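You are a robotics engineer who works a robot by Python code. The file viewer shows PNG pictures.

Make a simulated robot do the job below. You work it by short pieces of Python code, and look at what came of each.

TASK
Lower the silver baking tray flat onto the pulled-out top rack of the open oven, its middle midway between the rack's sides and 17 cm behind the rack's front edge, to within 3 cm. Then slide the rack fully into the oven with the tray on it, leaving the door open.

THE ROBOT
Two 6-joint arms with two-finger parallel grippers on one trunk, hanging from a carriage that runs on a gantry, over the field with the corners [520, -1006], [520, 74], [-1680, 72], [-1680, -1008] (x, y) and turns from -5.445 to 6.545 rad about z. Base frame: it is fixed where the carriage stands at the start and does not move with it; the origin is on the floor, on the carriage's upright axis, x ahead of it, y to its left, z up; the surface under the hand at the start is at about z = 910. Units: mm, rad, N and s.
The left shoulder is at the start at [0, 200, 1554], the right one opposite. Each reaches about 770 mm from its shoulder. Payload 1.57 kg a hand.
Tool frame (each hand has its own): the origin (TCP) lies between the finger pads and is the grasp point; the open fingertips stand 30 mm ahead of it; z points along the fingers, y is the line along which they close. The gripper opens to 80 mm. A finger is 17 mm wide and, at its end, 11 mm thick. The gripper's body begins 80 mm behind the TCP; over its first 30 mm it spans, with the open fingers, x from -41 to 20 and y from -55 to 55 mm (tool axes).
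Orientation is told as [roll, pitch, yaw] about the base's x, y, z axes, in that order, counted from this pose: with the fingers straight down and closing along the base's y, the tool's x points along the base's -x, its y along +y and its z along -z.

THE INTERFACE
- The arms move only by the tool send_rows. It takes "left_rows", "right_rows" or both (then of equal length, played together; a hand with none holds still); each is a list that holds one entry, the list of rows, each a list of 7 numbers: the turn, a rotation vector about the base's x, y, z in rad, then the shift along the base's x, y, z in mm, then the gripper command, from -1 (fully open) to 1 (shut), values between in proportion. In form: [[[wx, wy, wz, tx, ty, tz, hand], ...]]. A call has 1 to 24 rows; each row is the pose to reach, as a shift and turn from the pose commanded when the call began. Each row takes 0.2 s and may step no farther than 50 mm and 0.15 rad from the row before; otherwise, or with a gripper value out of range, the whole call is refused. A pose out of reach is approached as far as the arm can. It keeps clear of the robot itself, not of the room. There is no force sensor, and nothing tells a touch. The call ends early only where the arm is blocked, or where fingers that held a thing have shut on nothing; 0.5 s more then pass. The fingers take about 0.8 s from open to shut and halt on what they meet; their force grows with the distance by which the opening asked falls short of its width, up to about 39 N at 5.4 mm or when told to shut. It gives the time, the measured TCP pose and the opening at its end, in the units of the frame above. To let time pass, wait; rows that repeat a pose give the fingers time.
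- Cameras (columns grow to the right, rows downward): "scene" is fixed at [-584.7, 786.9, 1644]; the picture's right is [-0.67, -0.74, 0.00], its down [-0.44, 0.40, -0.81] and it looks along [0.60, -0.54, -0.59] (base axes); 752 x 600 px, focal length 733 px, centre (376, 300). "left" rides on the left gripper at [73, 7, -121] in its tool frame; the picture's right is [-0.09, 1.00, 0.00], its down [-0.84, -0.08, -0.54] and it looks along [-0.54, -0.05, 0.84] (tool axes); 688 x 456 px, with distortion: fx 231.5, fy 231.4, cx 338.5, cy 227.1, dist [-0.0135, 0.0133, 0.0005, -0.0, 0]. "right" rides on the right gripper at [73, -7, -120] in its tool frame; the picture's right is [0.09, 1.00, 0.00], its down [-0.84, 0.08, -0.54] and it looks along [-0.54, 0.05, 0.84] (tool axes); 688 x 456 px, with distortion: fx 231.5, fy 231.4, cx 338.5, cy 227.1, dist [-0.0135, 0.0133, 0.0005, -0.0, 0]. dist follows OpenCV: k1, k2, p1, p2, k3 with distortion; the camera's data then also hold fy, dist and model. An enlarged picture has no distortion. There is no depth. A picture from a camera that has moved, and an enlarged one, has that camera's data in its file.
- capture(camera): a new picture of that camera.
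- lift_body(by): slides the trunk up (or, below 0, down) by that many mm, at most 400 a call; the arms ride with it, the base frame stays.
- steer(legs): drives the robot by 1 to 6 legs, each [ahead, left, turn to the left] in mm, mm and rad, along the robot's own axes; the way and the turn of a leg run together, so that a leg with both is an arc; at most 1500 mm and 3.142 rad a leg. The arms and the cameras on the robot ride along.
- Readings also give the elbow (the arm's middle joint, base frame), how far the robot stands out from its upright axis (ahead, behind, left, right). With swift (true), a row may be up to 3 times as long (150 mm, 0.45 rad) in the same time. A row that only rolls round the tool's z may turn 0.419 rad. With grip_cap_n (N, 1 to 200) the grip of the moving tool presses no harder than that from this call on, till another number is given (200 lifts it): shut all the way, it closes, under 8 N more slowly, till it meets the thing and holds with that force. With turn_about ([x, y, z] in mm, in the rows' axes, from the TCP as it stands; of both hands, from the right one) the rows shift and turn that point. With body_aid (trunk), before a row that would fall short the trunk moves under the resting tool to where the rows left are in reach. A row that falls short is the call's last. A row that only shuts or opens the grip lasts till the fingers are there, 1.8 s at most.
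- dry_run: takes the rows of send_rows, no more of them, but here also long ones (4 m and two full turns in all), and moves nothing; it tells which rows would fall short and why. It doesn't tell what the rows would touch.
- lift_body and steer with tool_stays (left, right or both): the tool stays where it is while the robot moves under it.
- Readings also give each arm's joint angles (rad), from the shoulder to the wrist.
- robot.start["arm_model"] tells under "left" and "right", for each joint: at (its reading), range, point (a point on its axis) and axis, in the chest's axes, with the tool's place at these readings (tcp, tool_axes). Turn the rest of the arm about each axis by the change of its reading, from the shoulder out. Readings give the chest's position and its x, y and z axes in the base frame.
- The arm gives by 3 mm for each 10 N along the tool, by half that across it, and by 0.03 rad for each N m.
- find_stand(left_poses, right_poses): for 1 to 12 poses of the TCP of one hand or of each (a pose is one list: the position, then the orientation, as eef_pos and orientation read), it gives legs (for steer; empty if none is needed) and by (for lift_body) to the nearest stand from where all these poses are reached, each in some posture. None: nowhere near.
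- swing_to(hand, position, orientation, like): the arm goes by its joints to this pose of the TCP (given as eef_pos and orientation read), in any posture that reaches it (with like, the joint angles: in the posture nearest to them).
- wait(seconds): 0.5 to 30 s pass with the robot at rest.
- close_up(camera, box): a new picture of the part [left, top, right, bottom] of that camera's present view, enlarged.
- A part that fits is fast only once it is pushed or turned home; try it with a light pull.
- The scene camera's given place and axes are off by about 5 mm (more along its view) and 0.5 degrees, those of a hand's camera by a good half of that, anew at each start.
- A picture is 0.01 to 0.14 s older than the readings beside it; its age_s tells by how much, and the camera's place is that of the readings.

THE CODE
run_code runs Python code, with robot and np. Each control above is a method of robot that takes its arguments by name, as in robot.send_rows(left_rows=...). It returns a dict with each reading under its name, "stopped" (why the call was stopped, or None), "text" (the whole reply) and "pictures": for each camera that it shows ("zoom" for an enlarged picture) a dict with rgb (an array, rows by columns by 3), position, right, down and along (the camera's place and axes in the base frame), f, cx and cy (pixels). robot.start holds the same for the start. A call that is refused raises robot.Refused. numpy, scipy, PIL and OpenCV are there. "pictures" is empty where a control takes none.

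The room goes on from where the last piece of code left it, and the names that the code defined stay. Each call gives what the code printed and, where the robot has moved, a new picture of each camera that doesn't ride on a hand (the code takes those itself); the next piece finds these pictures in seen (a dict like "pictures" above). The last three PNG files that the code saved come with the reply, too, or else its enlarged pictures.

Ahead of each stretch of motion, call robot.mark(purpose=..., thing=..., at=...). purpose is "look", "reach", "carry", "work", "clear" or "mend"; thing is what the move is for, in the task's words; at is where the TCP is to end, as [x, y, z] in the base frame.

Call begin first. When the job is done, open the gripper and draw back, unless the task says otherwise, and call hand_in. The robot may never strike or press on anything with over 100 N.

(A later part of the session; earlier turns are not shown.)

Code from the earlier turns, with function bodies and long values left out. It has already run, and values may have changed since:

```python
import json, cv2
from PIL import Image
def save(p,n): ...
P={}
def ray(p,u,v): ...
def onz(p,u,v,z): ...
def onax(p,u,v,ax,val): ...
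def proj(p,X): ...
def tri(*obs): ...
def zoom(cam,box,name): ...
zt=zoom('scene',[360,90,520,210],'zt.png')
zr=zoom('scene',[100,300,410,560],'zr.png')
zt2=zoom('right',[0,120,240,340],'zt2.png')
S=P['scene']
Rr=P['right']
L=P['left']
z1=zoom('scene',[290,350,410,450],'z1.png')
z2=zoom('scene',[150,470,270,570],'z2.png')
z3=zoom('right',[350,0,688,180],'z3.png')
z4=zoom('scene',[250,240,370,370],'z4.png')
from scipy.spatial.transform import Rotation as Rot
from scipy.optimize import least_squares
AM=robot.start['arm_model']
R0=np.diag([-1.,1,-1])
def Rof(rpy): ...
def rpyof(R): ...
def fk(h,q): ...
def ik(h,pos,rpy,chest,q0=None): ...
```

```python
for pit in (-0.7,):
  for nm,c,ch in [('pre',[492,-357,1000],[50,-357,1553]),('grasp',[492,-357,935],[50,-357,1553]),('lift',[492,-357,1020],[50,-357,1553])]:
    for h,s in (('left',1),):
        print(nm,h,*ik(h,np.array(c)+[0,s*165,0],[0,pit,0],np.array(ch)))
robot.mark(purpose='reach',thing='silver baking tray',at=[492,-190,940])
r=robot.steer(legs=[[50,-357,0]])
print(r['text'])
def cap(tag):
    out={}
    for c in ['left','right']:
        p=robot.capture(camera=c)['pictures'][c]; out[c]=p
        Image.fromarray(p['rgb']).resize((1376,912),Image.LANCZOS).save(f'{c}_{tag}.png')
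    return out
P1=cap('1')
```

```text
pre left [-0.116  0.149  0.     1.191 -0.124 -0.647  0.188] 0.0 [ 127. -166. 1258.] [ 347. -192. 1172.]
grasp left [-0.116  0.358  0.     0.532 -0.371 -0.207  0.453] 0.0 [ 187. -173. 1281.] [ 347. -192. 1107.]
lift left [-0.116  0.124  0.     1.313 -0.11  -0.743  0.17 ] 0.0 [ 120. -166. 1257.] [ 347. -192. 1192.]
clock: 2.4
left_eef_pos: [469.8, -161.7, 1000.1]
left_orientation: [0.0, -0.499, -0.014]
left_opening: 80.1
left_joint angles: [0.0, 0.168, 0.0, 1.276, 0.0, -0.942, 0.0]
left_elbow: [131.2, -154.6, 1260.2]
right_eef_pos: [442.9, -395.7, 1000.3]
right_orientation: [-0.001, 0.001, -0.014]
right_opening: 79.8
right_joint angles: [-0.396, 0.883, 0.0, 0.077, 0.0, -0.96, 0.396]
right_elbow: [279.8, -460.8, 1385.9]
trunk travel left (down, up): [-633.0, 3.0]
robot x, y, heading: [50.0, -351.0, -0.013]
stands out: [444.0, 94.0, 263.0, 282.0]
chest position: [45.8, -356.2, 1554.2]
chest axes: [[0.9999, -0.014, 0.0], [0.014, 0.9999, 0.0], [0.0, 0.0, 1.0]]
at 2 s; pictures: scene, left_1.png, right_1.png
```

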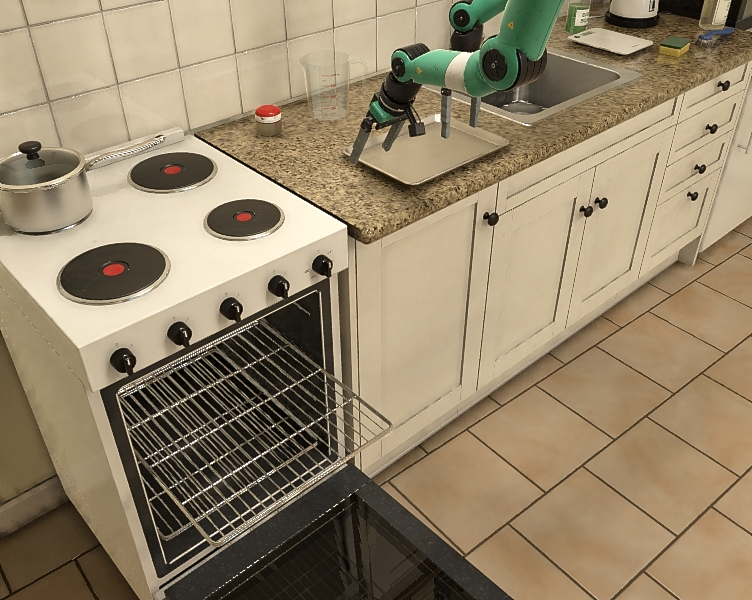

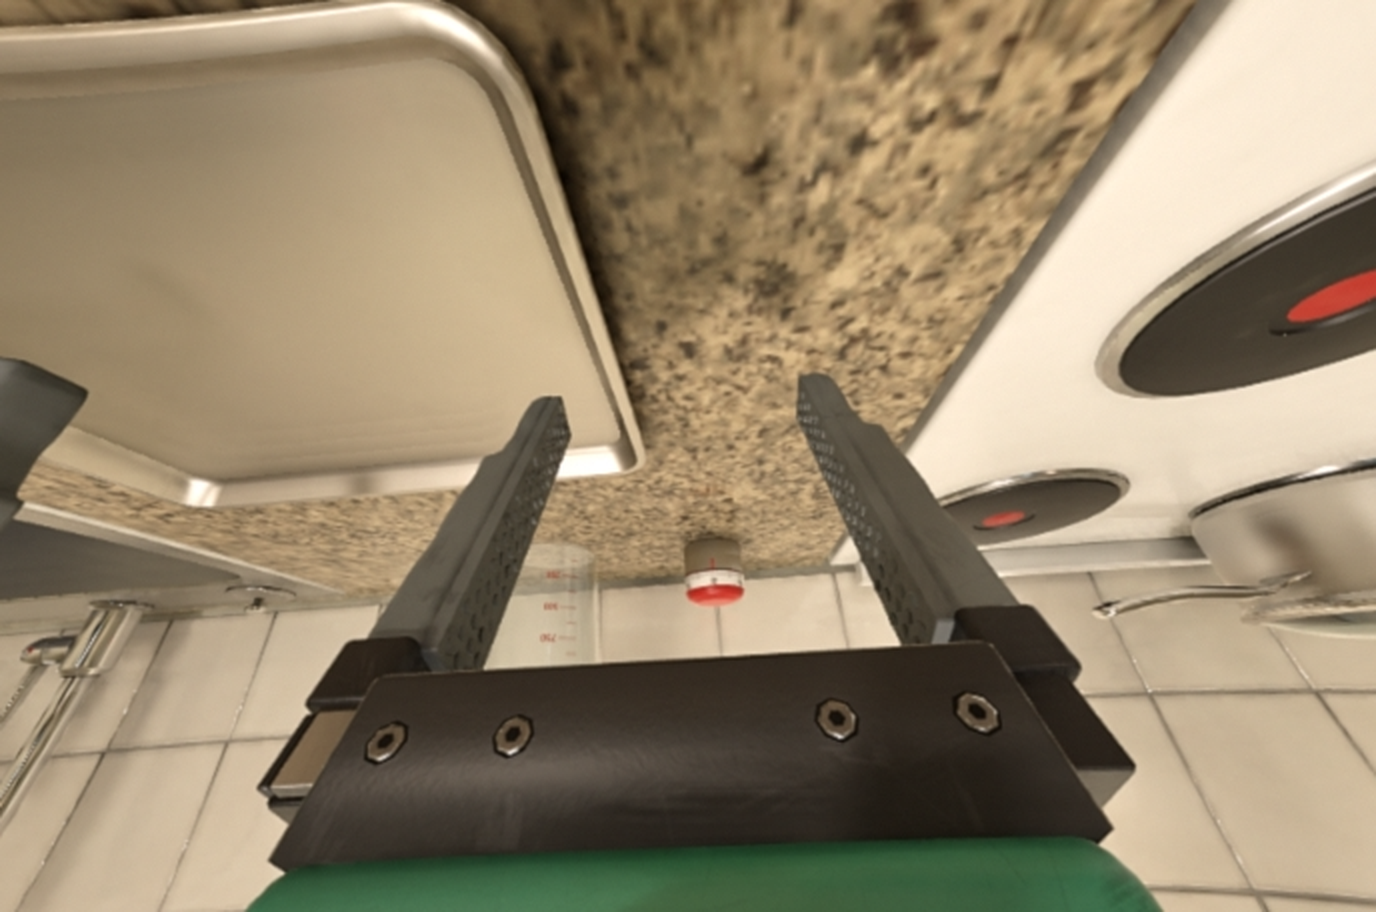

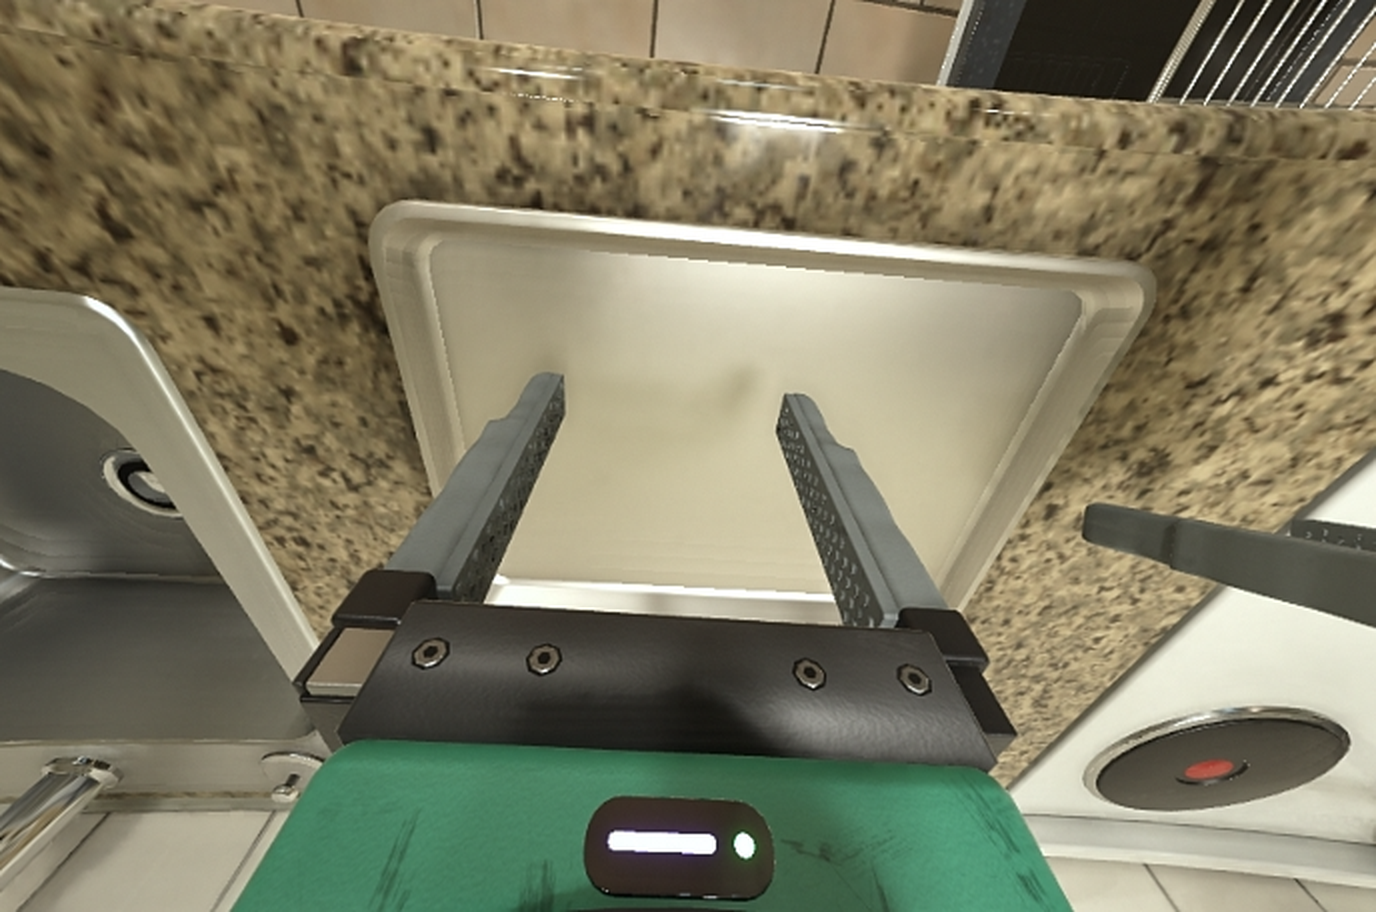

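```python
L1,R1=P1['left'],P1['right']
for z in (925,930,935):
    print('z',z)
    print(' R1 front',[onz(R1,u/2,v/2,z)[:2] for u,v in [(420,200),(780,230),(1120,260)]])
    print(' R1 left',[onz(R1,u/2,v/2,z)[:2] for u,v in [(1152,310),(1060,457),(968,605)]])
    print(' R1 right',[onz(R1,u/2,v/2,z)[:2] for u,v in [(370,255),(400,370),(430,490)]])
    print(' L1 left',[onz(L1,u/2,v/2,z)[:2] for u,v in [(540,110),(590,275),(643,450)]])
    print(' L1 front',[onz(L1,u/2,v/2,z)[:2] for u,v in [(0,28),(370,1)]])
    print(' L1 back',[onz(L1,u/2,v/2,z)[:2] for u,v in [(610,475),(440,490),(220,507)]])
    print(' R0 left',[onz(zt2,u,v,z)[:2] for u,v in [(362,115),(430,315)]])
    print(' R0 back',[onz(zt2,u,v,z)[:2] for u,v in [(0,392),(350,412)]])
# counter height by plane sweep
def ortho(p,z,xr,yr,s=1.0):
    xs=np.arange(xr[1],xr[0],-s);ys=np.arange(yr[1],yr[0],-s)
    X,Y=np.meshgrid(xs,ys,indexing='ij')
    uv=proj(p,np.stack([X.ravel(),Y.ravel(),np.full(X.size,z)],1)).astype(np.float32)
    return cv2.remap(p['rgb'],uv[:,0].reshape(X.shape),uv[:,1].reshape(X.shape),cv2.INTER_CUBIC)
def g(a):
    a=cv2.cvtColor(a,cv2.COLOR_RGB2GRAY).astype(np.float32); return cv2.GaussianBlur(a,(0,0),1)-cv2.GaussianBlur(a,(0,0),6)
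for nm,a,b,xr,yr in [('R0-L1',Rr,L1,(400,470),(-165,-125)),('R0-R1',Rr,R1,(350,430),(-165,-120)),('L1-R1',L1,R1,(390,470),(-150,-90))]:
  for z in (900,905,910,915):
    A=g(ortho(a,z,xr,yr));B=g(ortho(b,z,(xr[0]-15,xr[1]+15),(yr[0]-15,yr[1]+15)))
    m=cv2.matchTemplate(B,A,cv2.TM_CCOEFF_NORMED); _,mx,_,loc=cv2.minMaxLoc(m)
    print(nm,z,round(mx,2),'dy',15-loc[0],'dx',15-loc[1])
for z in (909,912):
    print('floor',z,[onz(R1,u/2,v/2,z)[:2] for u,v in [(432,280),(462,440),(1075,325),(1000,450),(600,253),(900,278),(550,581),(800,593)]])
za=zoom('right',[470,110,600,220],'za.png')
zb=zoom('right',[170,90,280,180],'zb.png')
zc=zoom('left',[260,180,350,250],'zc.png')
```

```text
z 925
 R1 front [array([ 390.094, -494.798]), array([ 389.572, -358.549]), array([ 389.833, -221.782])]
 R1 left [array([ 407.67 , -196.791]), array([ 481.681, -195.619]), array([ 595.618, -194.573])]
 R1 right [array([ 411.214, -518.793]), array([ 459.958, -518.841]), array([ 528.419, -519.532])]
 L1 left [array([ 411.739, -191.332]), array([ 468.209, -192.064]), array([ 607.536, -193.858])]
 L1 front [array([ 385.747, -307.481]), array([ 386.35 , -222.249])]
 L1 back [array([ 639.285, -222.709]), array([ 640.66 , -349.626]), array([ 638.241, -519.203])]
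 R0 left [array([ 410.739, -188.56 ]), array([ 529.557, -187.27 ])]
 R0 back [array([ 625.448, -479.838]), array([ 625.932, -261.674])]
z 930
 R1 front [array([ 389.557, -492.39 ]), array([ 389.049, -359.605]), array([ 389.303, -226.317])]
 R1 left [array([ 406.687, -201.961]), array([ 478.815, -200.819]), array([ 589.854, -199.8  ])]
 R1 right [array([ 410.141, -515.775]), array([ 457.645, -515.821]), array([ 524.364, -516.495])]
 L1 left [array([ 409.599, -190.05 ]), array([ 464.155, -190.756]), array([ 598.758, -192.49 ])]
 L1 front [array([ 384.488, -302.261]), array([ 385.071, -219.918])]
 L1 back [array([ 629.432, -220.363]), array([ 630.76 , -342.977]), array([ 628.423, -506.806])]
 R0 left [array([ 408.52 , -184.828]), array([ 524.322, -183.57 ])]
 R0 back [array([ 617.779, -468.713]), array([ 618.251, -256.086])]
z 935
 R1 front [array([ 389.021, -489.982]), array([ 388.526, -360.662]), array([ 388.774, -230.852])]
 R1 left [array([ 405.703, -207.132]), array([ 475.95 , -206.019]), array([ 584.091, -205.027])]
 R1 right [array([ 409.067, -512.756]), array([ 455.332, -512.801]), array([ 520.31 , -513.457])]
 L1 left [array([ 407.458, -188.767]), array([ 460.1  , -189.449]), array([ 589.981, -191.122])]
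 L1 front [array([ 383.229, -297.041]), array([ 383.791, -217.588])]
 L1 back [array([ 619.578, -218.017]), array([ 620.859, -336.329]), array([ 618.604, -494.409])]
 R0 left [array([ 406.301, -181.095]), array([ 519.088, -179.871])]
 R0 back [array([ 610.111, -457.587]), array([ 610.57 , -250.498])]
R0-L1 900 0.52 dy 6 dx -1
R0-L1 905 0.6 dy 2 dx -1
R0-L1 910 0.64 dy -1 dx -1
R0-L1 915 0.68 dy -4 dx -1
R0-R1 900 0.73 dy 8 dx -2
R0-R1 905 0.76 dy -1 dx -2
R0-R1 910 0.78 dy -9 dx 0
R0-R1 915 0.52 dy -15 dx 1
L1-R1 900 0.45 dy 0 dx -1
L1-R1 905 0.47 dy -5 dx 0
L1-R1 910 0.48 dy -10 dx 1
L1-R1 915 0.47 dy -15 dx 2
floor 909 [array([ 423.029, -504.106]), array([ 505.732, -505.01 ]), array([ 419.917, -210.764]), array([ 489.065, -213.896]), array([ 406.176, -430.13 ]), array([ 405.937, -298.706]), array([ 612.401, -465.465]), array([ 610.965, -297.125])]
floor 912 [array([ 422.267, -502.638]), array([ 503.803, -503.529]), array([ 419.199, -213.436]), array([ 487.371, -216.523]), array([ 405.652, -429.706]), array([ 405.415, -300.137]), array([ 608.967, -464.543]), array([ 607.55 , -298.578])]
za.png (452, 688, 3) {'position': array([ 369. , -400.1, 1121.6]), 'right': array([-0.079,  0.997,  0.   ]), 'down': array([0.838, 0.066, 0.542]), 'along': array([ 0.54 ,  0.043, -0.84 ]), 'f': 947.0, 'cx': -458.7, 'cy': 481.5, 'age_s': 0.052}
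zb.png (452, 688, 3) {'position': array([ 369. , -400.1, 1121.6]), 'right': array([-0.079,  0.997,  0.   ]), 'down': array([0.838, 0.066, 0.542]), 'along': array([ 0.54 ,  0.043, -0.84 ]), 'f': 1155.3, 'cx': 912.1, 'cy': 687.7, 'age_s': 0.052}
zc.png (452, 688, 3) {'position': array([ 348.6, -153.5, 1072.5]), 'right': array([0.095, 0.995, 0.044]), 'down': array([ 0.475, -0.085,  0.876]), 'along': array([ 0.875, -0.062, -0.481]), 'f': 1491.4, 'cx': 560.3, 'cy': 304.4, 'age_s': 0.028}
at 2 s; pictures: za.png, zb.png, zc.png
```

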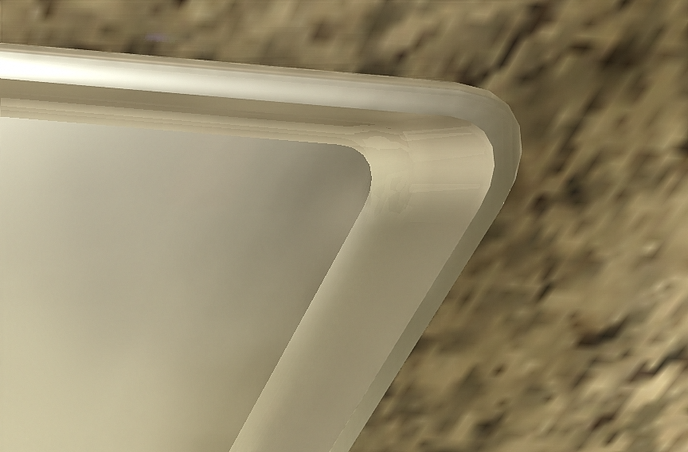

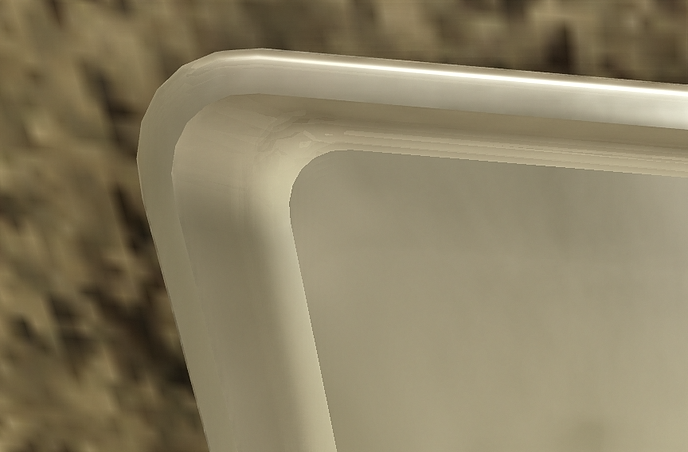

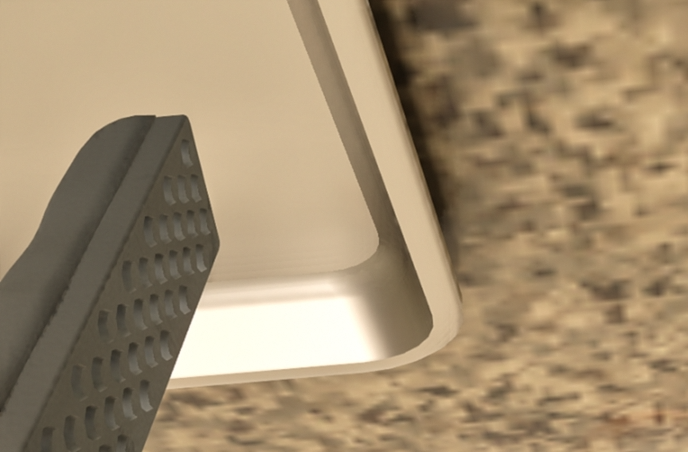

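```python
last=r
def gcmd(op): return 1-2*op/80.
def ease(n):
    t=np.arange(1,n+1)/n; return 0.5-0.5*np.cos(np.pi*t)
def rows_to(h,pos,rpy,op0,op1,n):
    p0=np.array(last[h+'_eef_pos']);Rc=Rof(last[h+'_orientation'])
    w=Rot.from_matrix(Rof(rpy)@Rc.T).as_rotvec(); d=np.array(pos)-p0
    return [[[*(w*s).tolist(),*(d*s).tolist(),float(gcmd(op0+(op1-op0)*s))] for s in ease(n)]]
lr=rows_to('left',[498,-197,975],[0,-0.7,0],80,40,7)
rr=rows_to('right',[498,-516,975],[0,-0.7,0],80,40,7)
d=robot.dry_run(left_rows=lr,right_rows=rr);print(d['text'])
```

```text
right hand would fall short: row 1, 2, 3, 4, 5, 6, 7 (row 1: joint 3, 5 at its end (1 is at the shoulder); short by 3.0 mm and 0.017 rad; another posture of the arm reaches the last pose; with body_aid the robot looks for a place from which the rows are in reach)
at 2 s; pictures: scene
```

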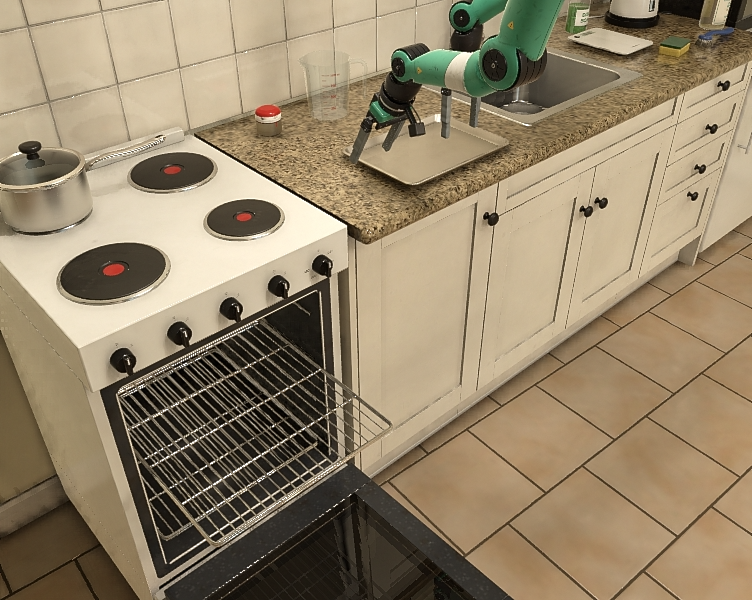

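```python
ch=np.array(last['chest position'])
q0=np.array(last['right_joint angles'])
for zt_ in (975,990):
  q1=ik('right',[498,-516,zt_],[0,-0.7,0],ch)[0];print(q1)
  for s in np.linspace(0,1,11):
    p,R,_=fk('right',q0+(q1-q0)*s); p=p+ch
    tips=[p+R@np.array([x,y,30]) for x in(-8.5,8.5) for y in (-51,51)]
    print(round(s,1),p.round(),rpyof(R).round(2),round(min(t[2] for t in tips)))
q1=ik('right',[498,-516,975],[0,-0.7,0],ch)[0]
pa,Ra,_=fk('right',q0)
rr=[]
for s in ease(9):
    p,R,_=fk('right',q0+(q1-q0)*s)
    rr.append([*Rot.from_matrix(R@Ra.T).as_rotvec().tolist(),*(p-pa).tolist(),float(gcmd(80-40*s))])
print(robot.dry_run(right_rows=[rr])['text'])
```

```text
[-0.129  0.244  0.     0.932 -0.178 -0.487  0.256]
0.0 [ 441. -390. 1001.] [ 0. -0. -0.] 971
0.1 [ 454. -401.  989.] [ 0.01 -0.07 -0.  ] 958
0.2 [ 465. -413.  979.] [ 0.02 -0.14 -0.01] 947
0.3 [ 475. -425.  972.] [ 0.03 -0.21 -0.01] 939
0.4 [ 483. -437.  966.] [ 0.03 -0.28 -0.01] 933
0.5 [ 490. -450.  962.] [ 0.04 -0.35 -0.01] 929
0.6 [ 495. -463.  961.] [ 0.04 -0.42 -0.01] 928
0.7 [ 498. -477.  961.] [ 0.03 -0.49 -0.01] 929
0.8 [ 500. -490.  964.] [ 0.03 -0.56 -0.01] 933
0.9 [ 500. -503.  968.] [ 0.01 -0.63 -0.01] 938
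1.0 [ 498. -516.  975.] [-0.  -0.7 -0. ] 947
[-0.129  0.21   0.     1.055 -0.153 -0.574  0.227]
0.0 [ 441. -390. 1001.] [ 0. -0. -0.] 971
0.1 [ 455. -400.  990.] [ 0.01 -0.07 -0.  ] 958
0.2 [ 466. -411.  981.] [ 0.02 -0.14 -0.  ] 949
0.3 [ 476. -423.  974.] [ 0.03 -0.21 -0.01] 941
0.4 [ 485. -436.  970.] [ 0.04 -0.28 -0.01] 937
0.5 [ 492. -448.  967.] [ 0.04 -0.35 -0.01] 934
0.6 [ 496. -462.  967.] [ 0.04 -0.42 -0.01] 935
0.7 [ 500. -475.  970.] [ 0.04 -0.49 -0.01] 938
0.8 [ 501. -489.  974.] [ 0.03 -0.56 -0.01] 943
0.9 [ 500. -503.  981.] [ 0.02 -0.63 -0.01] 951
1.0 [ 498. -516.  990.] [ 0.  -0.7 -0. ] 962
every row is in reach
at 2 s; pictures: scene
```

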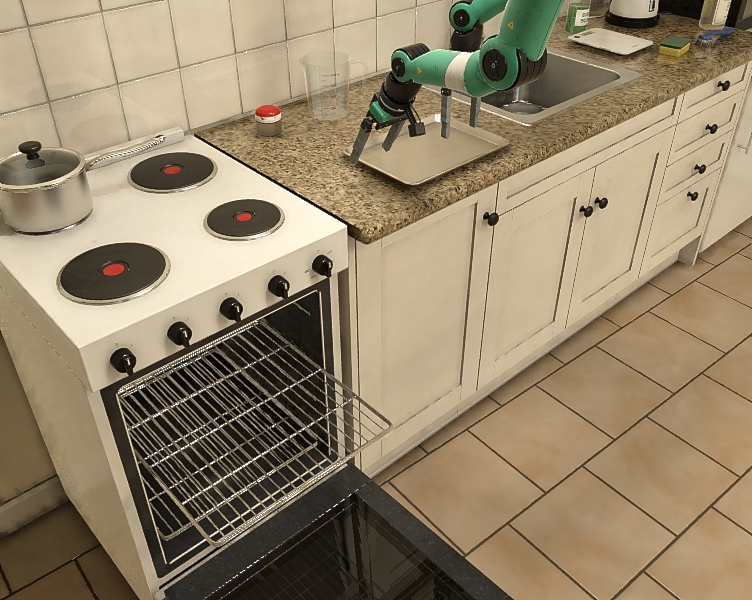

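```python
from scipy.optimize import brentq
p_meas=np.array(last['right_eef_pos']); off=p_meas-(pa+ch)
goal=np.array([498,-516,975.])
rr=[];n=9
for s in ease(n):
    q=q0+(q1-q0)*s
    zt_=975+25.3*(1-s)**4
    def fz(dd):
        qq=q.copy();qq[1]+=dd;qq[5]=max(qq[5]-dd,-0.958)
        return qq
    dd=brentq(lambda dd:(fk('right',fz(dd))[0]+ch+off*(1-s))[2]-zt_,-.3,.3)
    p,R,_=fk('right',fz(dd)); p=p+ch+off*(1-s)
    w=Rot.from_matrix(Rot.from_rotvec([0,0,0.014*s]).as_matrix()@R@Ra.T).as_rotvec()
    print(p.round(),rpyof(R).round(2),fz(dd))
    rr.append([*w.tolist(),*(p-p_meas).tolist(),float(gcmd(80-40*s))])
lr=rows_to('left',[498,-197,975],[0,-0.7,0],80,40,n)
d=robot.dry_run(left_rows=lr,right_rows=[rr]);print(d['text'])
if 'every row is in reach' in d['text'] and 'short' not in d['text']:
    robot.mark(purpose='reach',thing='silver baking tray',at=[498,-516,975])
    last=robot.send_rows(left_rows=lr,right_rows=[rr]);print(last['text'])
    P2=cap('2')
```

```text
[ 447. -398.  997.] [ 0.   -0.02 -0.  ] [-0.388  0.866  0.     0.103 -0.005 -0.948  0.392]
[ 460. -407.  990.] [ 0.01 -0.08 -0.  ] [-0.365  0.816  0.     0.177 -0.021 -0.913  0.38 ]
[ 478. -420.  983.] [ 0.03 -0.17 -0.01] [-0.329  0.743  0.     0.291 -0.044 -0.861  0.361]
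[ 497. -439.  978.] [ 0.03 -0.29 -0.01] [-0.286  0.652  0.     0.43  -0.073 -0.797  0.338]
[ 510. -461.  976.] [ 0.03 -0.41 -0.02] [-0.239  0.548  0.     0.579 -0.104 -0.722  0.314]
[ 514. -483.  975.] [ 0.03 -0.53 -0.02] [-0.196  0.44   0.     0.718 -0.133 -0.642  0.291]
[ 509. -501.  975.] [ 0.02 -0.62 -0.01] [-0.16   0.342  0.     0.832 -0.157 -0.565  0.273]
[ 502. -512.  975.] [ 0.   -0.68 -0.  ] [-0.137  0.27   0.     0.906 -0.173 -0.508  0.26 ]
[ 498. -516.  975.] [-0.  -0.7 -0. ] [-0.129  0.244  0.     0.932 -0.178 -0.487  0.256]
every row is in reach
clock: 4.0
left_eef_pos: [486.9, -185.0, 988.4]
left_orientation: [0.002, -0.617, -0.006]
left_opening: 57.2
left_joint angles: [-0.073, 0.185, 0.0, 1.134, -0.073, -0.707, 0.122]
left_elbow: [137.2, -164.1, 1262.6]
right_eef_pos: [507.6, -454.6, 974.6]
right_orientation: [0.037, -0.364, -0.018]
right_opening: 56.9
right_joint angles: [-0.255, 0.796, 0.0, 0.052, -0.119, -0.487, 0.349]
right_elbow: [279.6, -498.6, 1363.0]
right hand out of reach, approached as far as the arm can: row 5 (row 5: joint 3 at its end (1 is at the shoulder); short by 8.0 mm and 0.035 rad)
left joints allow a turn about the tool's z of: [3.142, -2.793]
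right joints allow a turn about the tool's z of: [2.618, -3.316]
trunk travel left (down, up): [-633.0, 3.0]
robot x, y, heading: [50.0, -351.4, -0.013]
stands out: [481.0, 94.0, 267.0, 277.0]
chest position: [45.8, -356.6, 1554.2]
chest axes: [[0.9999, -0.014, 0.0], [0.014, 0.9999, 0.0], [0.0, 0.0, 1.0]]
at 4 s; pictures: scene, left_2.png, right_2.png
```

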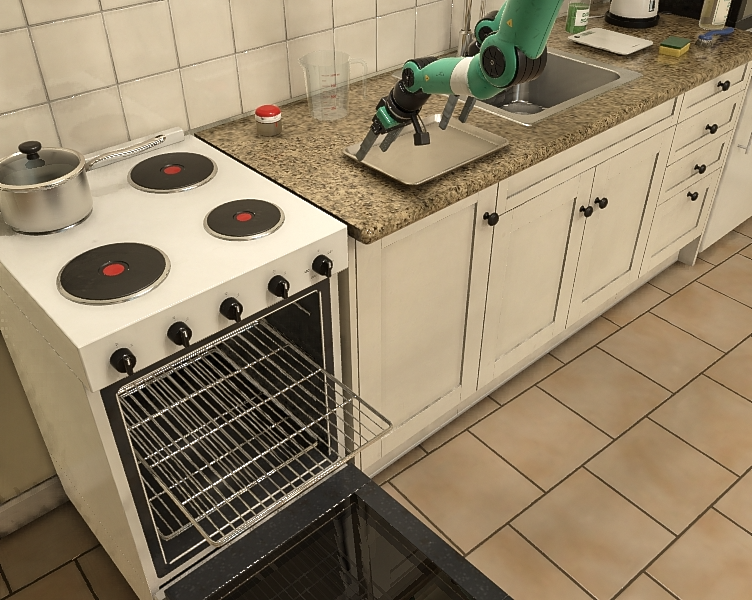

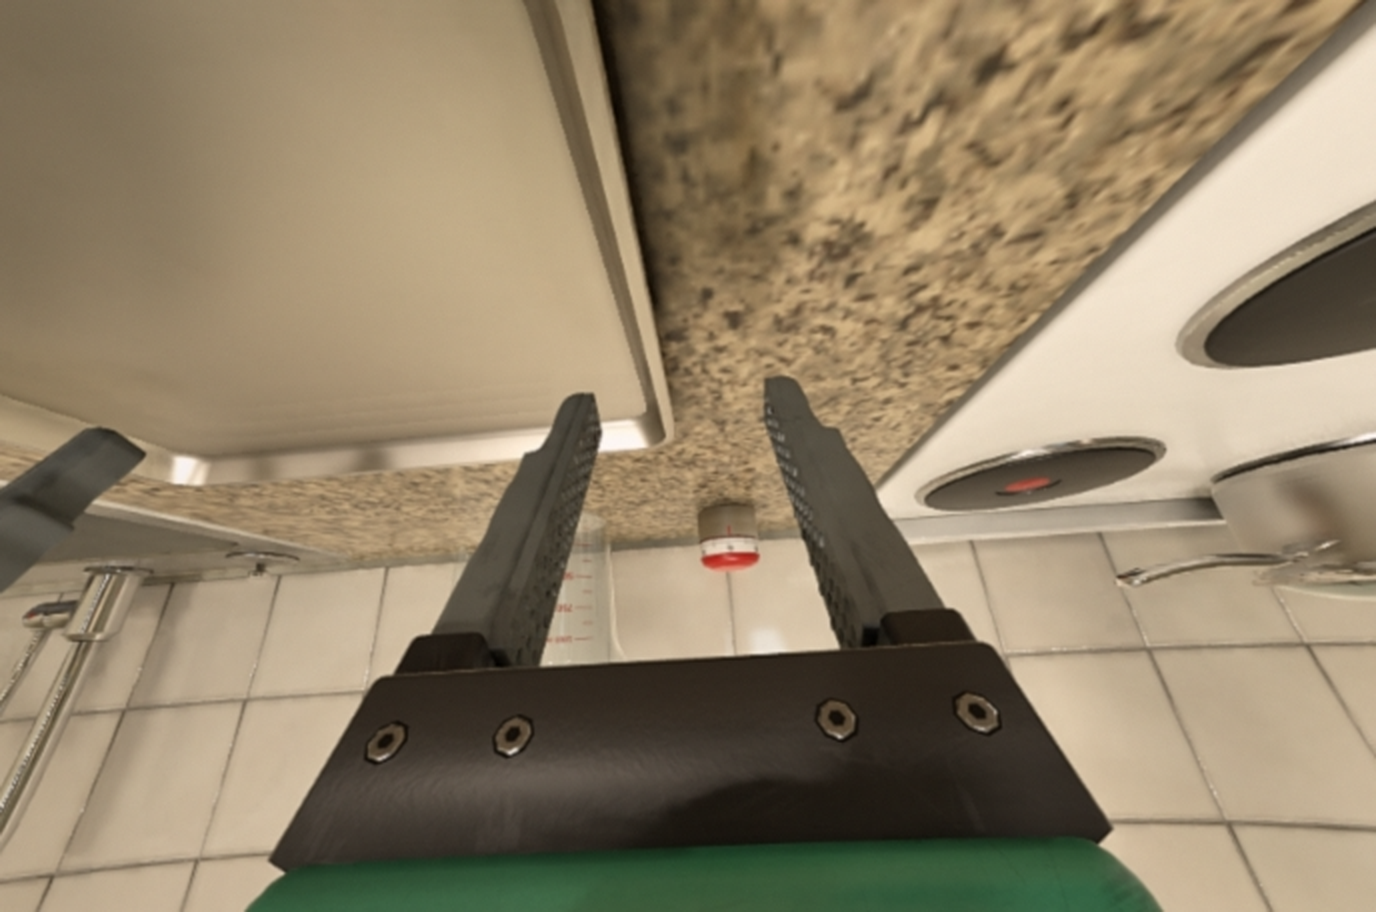

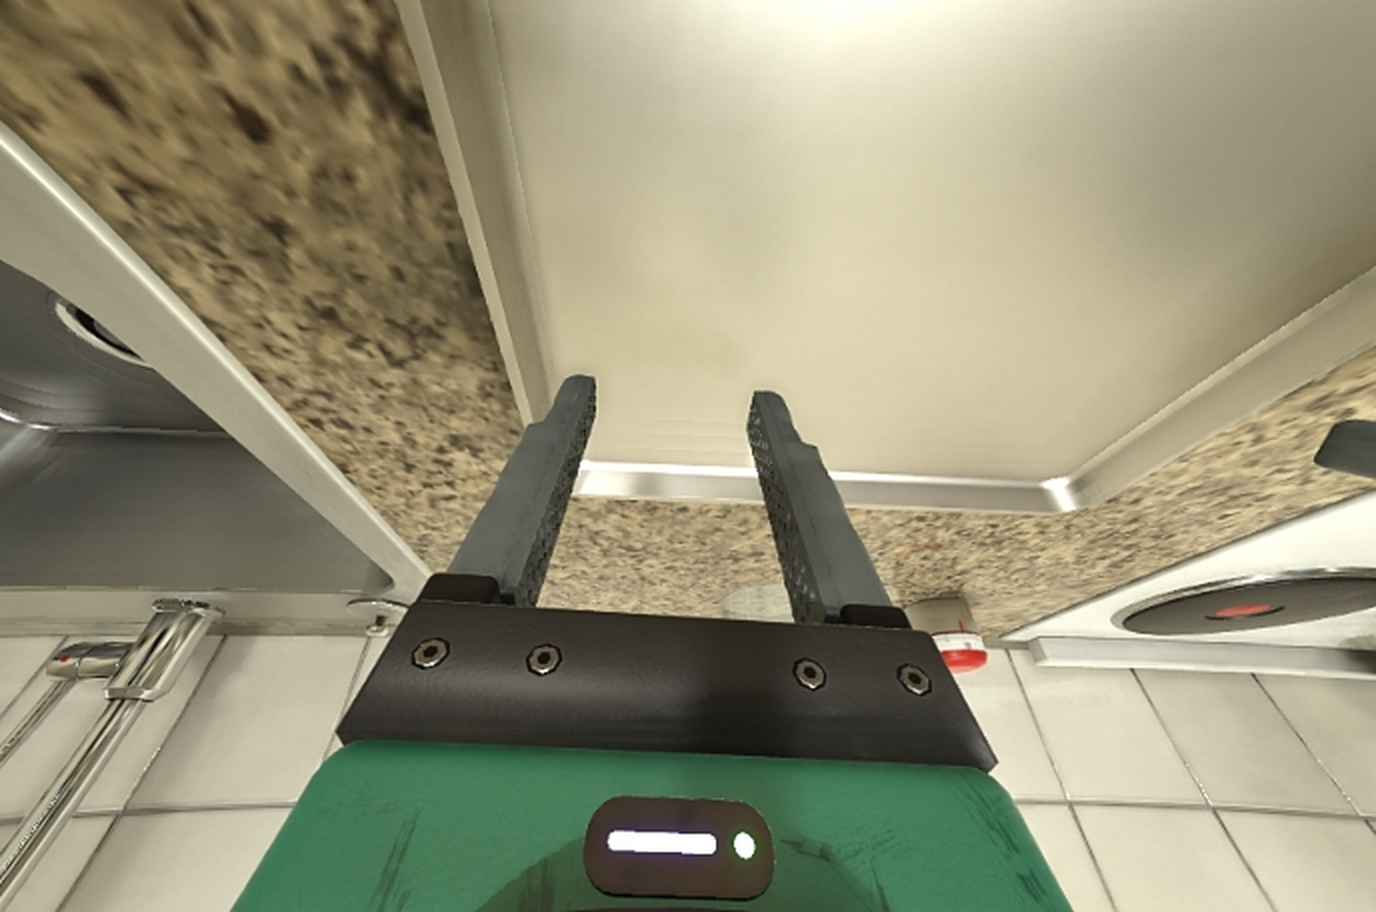

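```python
ch=np.array(last['chest position'])
q0=np.array(last['right_joint angles'])
for zt_ in (975,980):
  q1=ik('right',[498,-516,zt_],[0,-0.7,0],ch)[0];print(q1)
  for s in np.linspace(0,1,11):
    p,R,_=fk('right',q0+(q1-q0)*s); p=p+ch
    tips=[p+R@np.array([x,y,30]) for x in(-8.5,8.5) for y in (-40,40)]
    print(round(s,1),p.round(),rpyof(R).round(2),round(min(t[2] for t in tips)))
```

```text
[-0.13   0.244  0.     0.932 -0.18  -0.487  0.259]
0.0 [ 508. -449.  976.] [ 0.04 -0.37 -0.01] 943
0.1 [ 511. -455.  971.] [ 0.04 -0.4  -0.01] 938
0.2 [ 513. -461.  967.] [ 0.04 -0.43 -0.01] 935
0.3 [ 515. -467.  964.] [ 0.04 -0.47 -0.01] 932
0.4 [ 515. -474.  962.] [ 0.03 -0.5  -0.01] 930
0.5 [ 515. -481.  961.] [ 0.03 -0.53 -0.01] 930
0.6 [ 513. -488.  962.] [ 0.03 -0.57 -0.01] 931
0.7 [ 511. -495.  963.] [ 0.02 -0.6  -0.01] 933
0.8 [ 507. -502.  966.] [ 0.02 -0.63 -0.  ] 936
0.9 [ 503. -509.  970.] [ 0.01 -0.67 -0.  ] 941
1.0 [ 498. -516.  975.] [-0.  -0.7  0. ] 947
[-0.13   0.232  0.     0.975 -0.17  -0.517  0.248]
0.0 [ 508. -449.  976.] [ 0.04 -0.37 -0.01] 943
0.1 [ 511. -455.  971.] [ 0.04 -0.4  -0.01] 939
0.2 [ 514. -461.  967.] [ 0.04 -0.43 -0.01] 935
0.3 [ 515. -467.  965.] [ 0.04 -0.47 -0.01] 933
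0.4 [ 516. -474.  963.] [ 0.03 -0.5  -0.01] 932
0.5 [ 515. -481.  963.] [ 0.03 -0.53 -0.01] 932
0.6 [ 514. -487.  964.] [ 0.03 -0.57 -0.01] 933
0.7 [ 511. -495.  966.] [ 0.02 -0.6  -0.01] 936
0.8 [ 508. -502.  969.] [ 0.02 -0.63 -0.  ] 940
0.9 [ 503. -509.  974.] [ 0.01 -0.67 -0.  ] 945
1.0 [ 498. -516.  980.] [ 0.  -0.7 -0. ] 952
at 4 s; pictures: none, as the robot has not moved
```

```python
q1=ik('right',[492,-482,992],[0,-0.7,0],ch)[0]
robot.mark(purpose='reach',thing='silver baking tray',at=[498,-516,968])
last=robot.swing_to(hand='right',position=[492,-482,992],orientation=[0,-0.7,0],like=q1.tolist());print(last['text'])
if last['right_joint angles'][3]>0.5:
    lr=rows_to('left',[498,-197,968],[0,-0.7,0],57,40,4)
    rr=rows_to('right',[498,-516,968],[0,-0.7,0],57,40,4)
    last=robot.send_rows(left_rows=lr,right_rows=rr);print(last['text'])
    P3=cap('3')
```

```text
clock: 6.1
left_eef_pos: [486.5, -184.7, 988.2]
left_orientation: [0.0, -0.617, -0.006]
left_opening: 57.2
left_joint angles: [-0.072, 0.183, 0.0, 1.14, -0.07, -0.71, 0.119]
left_elbow: [136.3, -163.6, 1260.5]
right_eef_pos: [492.5, -481.7, 991.4]
right_orientation: [0.0, -0.698, 0.002]
right_opening: 56.9
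right_joint angles: [-0.25, 0.211, 0.0, 1.066, -0.264, -0.607, 0.398]
right_elbow: [137.9, -532.3, 1264.3]
trunk travel left (down, up): [-633.0, 3.0]
robot x, y, heading: [50.0, -351.4, -0.013]
stands out: [473.0, 94.0, 267.0, 276.0]
chest position: [47.3, -355.3, 1552.4]
chest axes: [[0.9999, -0.014, 0.0], [0.014, 0.9999, 0.0], [0.0, 0.0, 1.0]]
clock: 7.7
left_eef_pos: [497.8, -194.1, 966.7]
left_orientation: [0.003, -0.697, -0.006]
left_opening: 39.0
left_joint angles: [-0.113, 0.25, 0.0, 0.883, -0.188, -0.447, 0.264]
left_elbow: [155.6, -168.0, 1267.0]
right_eef_pos: [496.2, -516.2, 969.7]
right_orientation: [0.002, -0.699, -0.004]
right_opening: 39.1
right_joint angles: [-0.143, 0.257, 0.0, 0.888, -0.195, -0.457, 0.276]
right_elbow: [153.1, -541.9, 1269.2]
left joints allow a turn about the tool's z of: [3.316, -2.618]
right joints allow a turn about the tool's z of: [2.618, -3.316]
trunk travel left (down, up): [-633.0, 3.0]
robot x, y, heading: [50.0, -351.4, -0.013]
stands out: [478.0, 94.0, 269.0, 271.0]
chest position: [47.3, -355.3, 1552.4]
chest axes: [[0.9999, -0.014, 0.0], [0.014, 0.9999, 0.0], [0.0, 0.0, 1.0]]
at 8 s; pictures: scene, left_3.png, right_3.png
```

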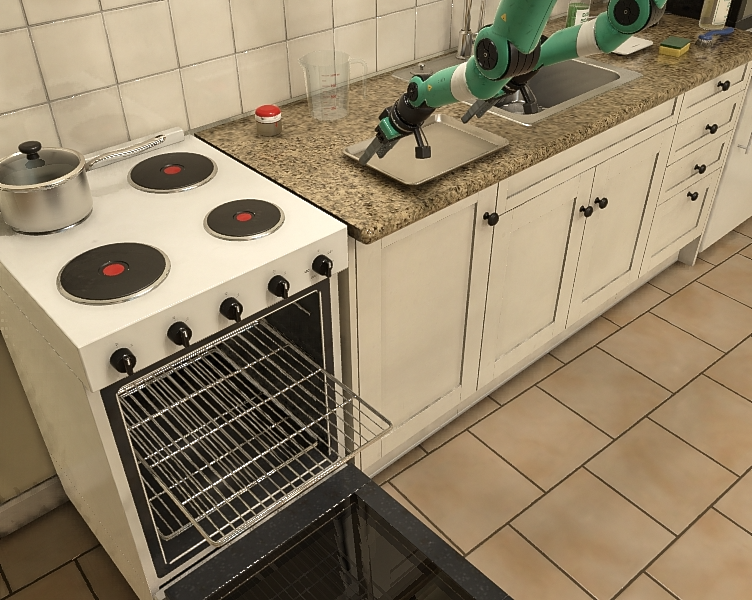

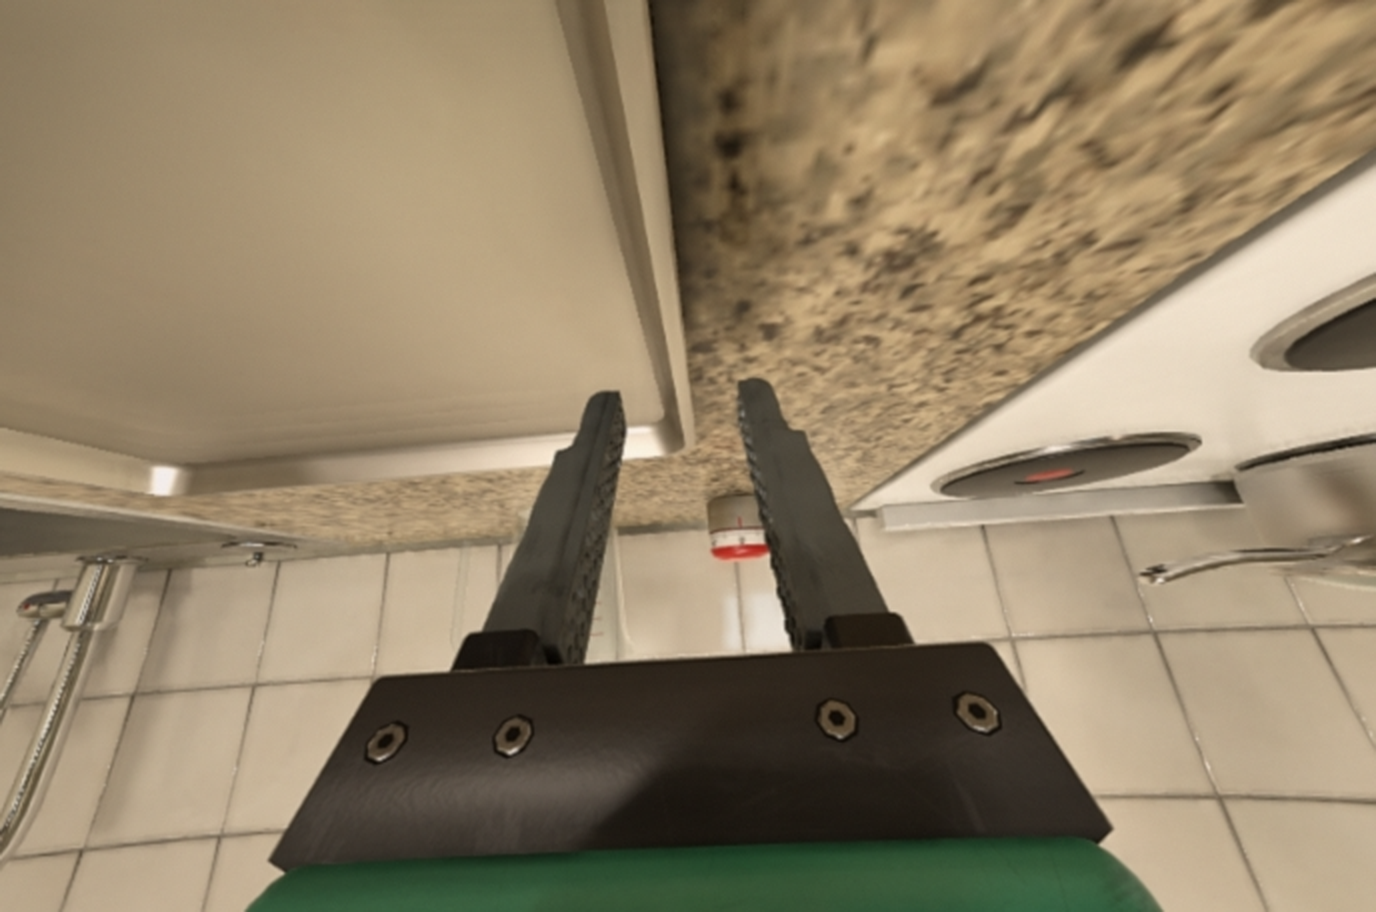

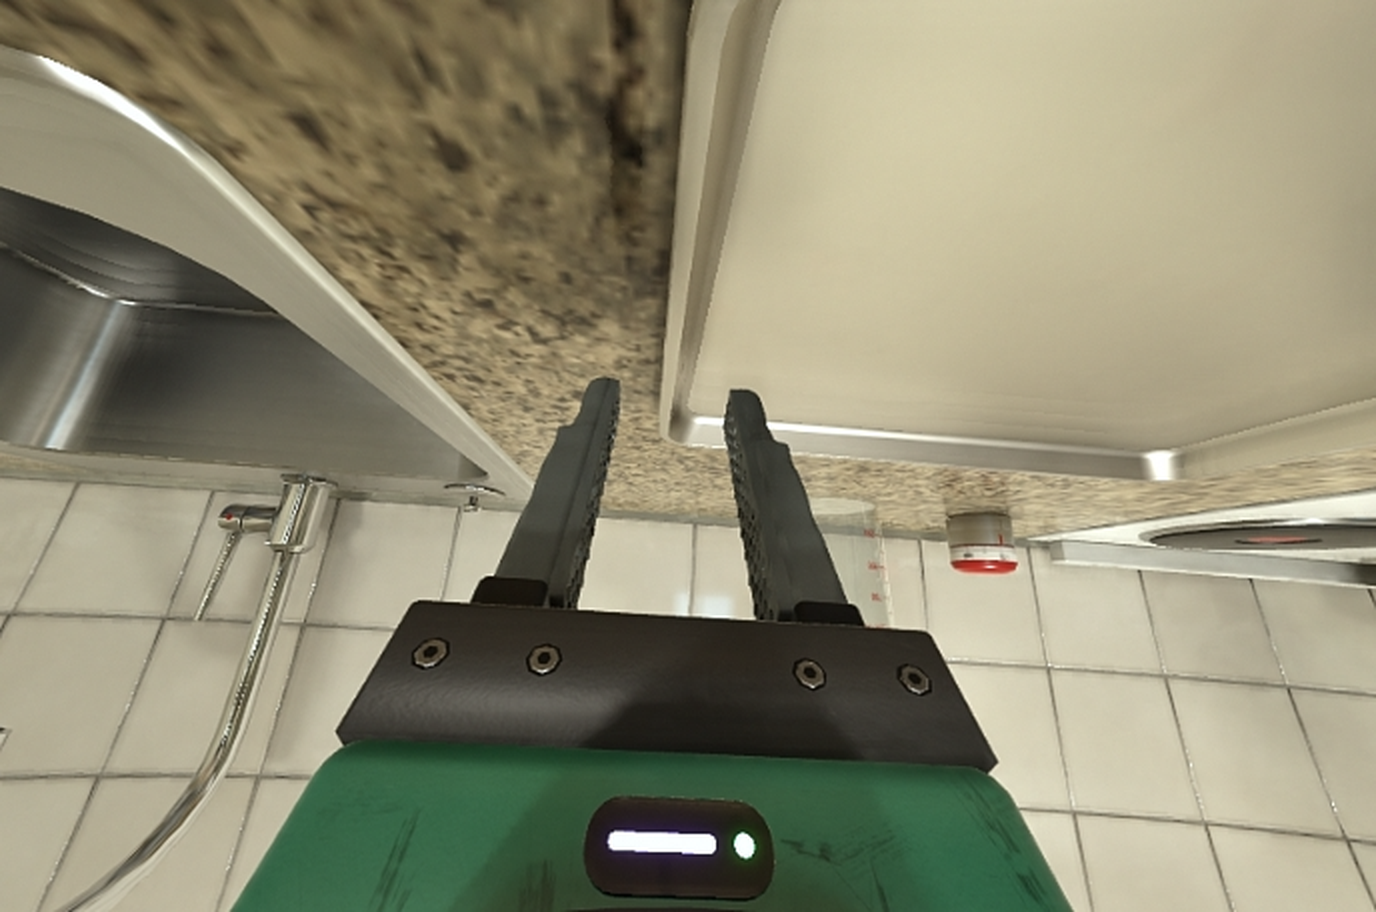

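```python
L2,R2,L3,R3=P2['left'],P2['right'],P3['left'],P3['right']
for nm,a,b,xr,yr in [('L1-L3',L1,L3,(430,500),(-160,-90)),('R1-R3',R1,R3,(425,490),(-590,-550)),('R2-R3',R2,R3,(430,500),(-590,-550)),('R1-R2',R1,R2,(425,490),(-590,-555))]:
  for z in (900,903,906,909,912):
    A=g(ortho(a,z,xr,yr,.5));B=g(ortho(b,z,(xr[0]-15,xr[1]+15),(yr[0]-15,yr[1]+15),.5))
    m=cv2.matchTemplate(B,A,cv2.TM_CCOEFF_NORMED); _,mx,_,loc=cv2.minMaxLoc(m)
    print(nm,z,round(mx,2),'dy',15-loc[0]/2,'dx',15-loc[1]/2)
for z in (922,926,930,934):
    print('z',z)
    print(' L3 left',[onz(L3,u/2,v/2,z)[:2] for u,v in [(650,10),(673,220),(691,410)]])
    print(' L3 back',[onz(L3,u/2,v/2,z)[:2] for u,v in [(650,458),(420,477),(200,495)]])
    print(' L1 back',[onz(L1,u/2,v/2,z)[:2] for u,v in [(610,475),(440,490),(220,507)]])
    print(' R3 right',[onz(R3,u/2,v/2,z)[:2] for u,v in [(686,60),(673,230),(661,410)]])
    print(' R2 right',[onz(R2,u/2,v/2,z)[:2] for u,v in [(397,10),(460,215),(522,418)]])
    print(' R3 back',[onz(R3,u/2,v/2,z)[:2] for u,v in [(700,446),(930,464),(1140,479)]])
    print(' R2 back',[onz(R2,u/2,v/2,z)[:2] for u,v in [(600,497),(740,502),(1040,513)]])
    print(' R0 back',[onz(zt2,u,v,z)[:2] for u,v in [(0,392),(350,412)]])
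for h,p in (('left',L3),('right',R3)):
    R=Rof(last[h+'_orientation']);t=np.array(last[h+'_eef_pos'])
    print(h,[ (2*proj(p,t+R@np.array([x,y,30]))[0]).round() for x in (8.5,-8.5) for y in (-19.5,19.5)], R.T@(p['position']-t))
zl=zoom('left',[280,170,400,250],'zl.png');zrr=zoom('right',[280,170,400,250],'zrr.png')
zs=zoom('scene',[335,95,460,195],'zs.png')
```

```text
L1-L3 900 0.62 dy 6.5 dx 0.0
L1-L3 903 0.7 dy 5.0 dx -0.5
L1-L3 906 0.77 dy 3.5 dx -1.5
L1-L3 909 0.82 dy 2.0 dx -2.5
L1-L3 912 0.88 dy 1.0 dx -3.0
R1-R3 900 0.79 dy 0.5 dx 9.5
R1-R3 903 0.87 dy -0.5 dx 8.0
R1-R3 906 0.93 dy -1.5 dx 6.5
R1-R3 909 0.96 dy -2.5 dx 5.0
R1-R3 912 0.98 dy -3.5 dx 3.5
R2-R3 900 0.59 dy 1.5 dx 6.0
R2-R3 903 0.63 dy 1.0 dx 4.5
R2-R3 906 0.69 dy 0.0 dx 3.0
R2-R3 909 0.74 dy -0.5 dx 1.5
R2-R3 912 0.78 dy -1.5 dx 0.0
R1-R2 900 0.67 dy -1.0 dx 3.5
R1-R2 903 0.67 dy -1.0 dx 3.5
R1-R2 906 0.7 dy -1.5 dx 3.5
R1-R2 909 0.72 dy -1.5 dx 3.5
R1-R2 912 0.73 dy -2.0 dx 3.5
z 922
 L3 left [array([ 411.883, -190.635]), array([ 454.934, -190.505]), array([ 577.711, -191.57 ])]
 L3 back [array([ 653.314, -222.106]), array([ 653.581, -379.74 ]), array([ 653.166, -536.775])]
 L1 back [array([ 645.198, -224.116]), array([ 646.6  , -353.615]), array([ 644.132, -526.641])]
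 R3 right [array([ 422.01, -520.82]), array([ 462.696, -520.727]), array([ 587.367, -519.507])]
 R2 right [array([ 426.813, -522.297]), array([ 471.472, -522.09 ]), array([ 565.093, -521.161])]
 R3 back [array([ 641.767, -492.748]), array([ 641.901, -341.472]), array([ 638.929, -200.852])]
 R2 back [array([ 633.624, -488.99 ]), array([ 632.917, -406.117]), array([ 631.648, -217.383])]
 R0 back [array([ 630.049, -486.513]), array([ 630.541, -265.027])]
z 926
 L3 left [array([ 409.692, -190.531]), array([ 450.821, -190.407]), array([ 568.117, -191.424])]
 L3 back [array([ 640.344, -220.597]), array([ 640.6  , -371.194]), array([ 640.203, -521.218])]
 L1 back [array([ 637.315, -222.24 ]), array([ 638.68 , -348.296]), array([ 636.277, -516.723])]
 R3 right [array([ 419.47 , -520.828]), array([ 458.393, -520.739]), array([ 577.661, -519.572])]
 R2 right [array([ 425.967, -520.594]), array([ 469.35 , -520.393]), array([ 560.296, -519.491])]
 R3 back [array([ 629.703, -493.972]), array([ 629.832, -349.252]), array([ 626.988, -214.726])]
 R2 back [array([ 626.869, -488.239]), array([ 626.183, -407.733]), array([ 624.949, -224.392])]
 R0 back [array([ 623.914, -477.613]), array([ 624.396, -260.557])]
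z 930
 L3 left [array([ 407.501, -190.427]), array([ 446.707, -190.308]), array([ 558.523, -191.278])]
 L3 back [array([ 627.375, -219.088]), array([ 627.618, -362.648]), array([ 627.24 , -505.661])]
 L1 back [array([ 629.432, -220.363]), array([ 630.76 , -342.977]), array([ 628.423, -506.806])]
 R3 right [array([ 416.93 , -520.836]), array([ 454.09 , -520.751]), array([ 567.955, -519.637])]
 R2 right [array([ 425.121, -518.891]), array([ 467.228, -518.696]), array([ 555.499, -517.821])]
 R3 back [array([ 617.639, -495.197]), array([ 617.762, -357.032]), array([ 615.048, -228.6  ])]
 R2 back [array([ 620.114, -487.488]), array([ 619.448, -409.35 ]), array([ 618.251, -231.401])]
 R0 back [array([ 617.779, -468.713]), array([ 618.251, -256.086])]
z 934
 L3 left [array([ 405.31 , -190.322]), array([ 442.594, -190.21 ]), array([ 548.928, -191.132])]
 L3 back [array([ 614.406, -217.579]), array([ 614.637, -354.101]), array([ 614.278, -490.104])]
 L1 back [array([ 621.549, -218.486]), array([ 622.84 , -337.659]), array([ 620.568, -496.888])]
 R3 right [array([ 414.39 , -520.844]), array([ 449.787, -520.763]), array([ 558.249, -519.702])]
 R2 right [array([ 424.275, -517.188]), array([ 465.106, -517.   ]), array([ 550.702, -516.15 ])]
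 R3 back [array([ 605.576, -496.421]), array([ 605.693, -364.813]), array([ 603.107, -242.474])]
 R2 back [array([ 613.359, -486.737]), array([ 612.713, -410.967]), array([ 611.552, -238.41 ])]
 R0 back [array([ 611.644, -459.812]), array([ 612.106, -251.616])]
left [array([624., 385.]), array([734., 375.]), array([631., 426.]), array([735., 418.])] [  74.717    5.353 -121.093]
right [array([618., 371.]), array([730., 381.]), array([617., 415.]), array([723., 423.])] [  72.943   -5.092 -119.589]
zl.png (452, 688, 3) {'position': array([ 362.8, -188.3, 1011.6]), 'right': array([0.074, 0.995, 0.063]), 'down': array([ 0.293, -0.082,  0.953]), 'along': array([ 0.953, -0.052, -0.298]), 'f': 1305.3, 'cx': 335.4, 'cy': 322.8, 'age_s': 0.049}
zrr.png (452, 688, 3) {'position': array([ 363.4, -521. , 1014.3]), 'right': array([-0.068,  0.996, -0.059]), 'down': array([0.29 , 0.076, 0.954]), 'along': array([ 0.955,  0.048, -0.294]), 'f': 1305.3, 'cx': 335.4, 'cy': 322.8, 'age_s': 0.041}
zs.png (600, 752, 3) {'position': array([-584.7,  786.9, 1644. ]), 'right': array([-0.674, -0.739,  0.   ]), 'down': array([-0.438,  0.399, -0.806]), 'along': array([ 0.595, -0.543, -0.592]), 'f': 4398.3, 'cx': 247.0, 'cy': 1230.0, 'age_s': 0.046}
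at 8 s; pictures: zl.png, zrr.png, zs.png
```

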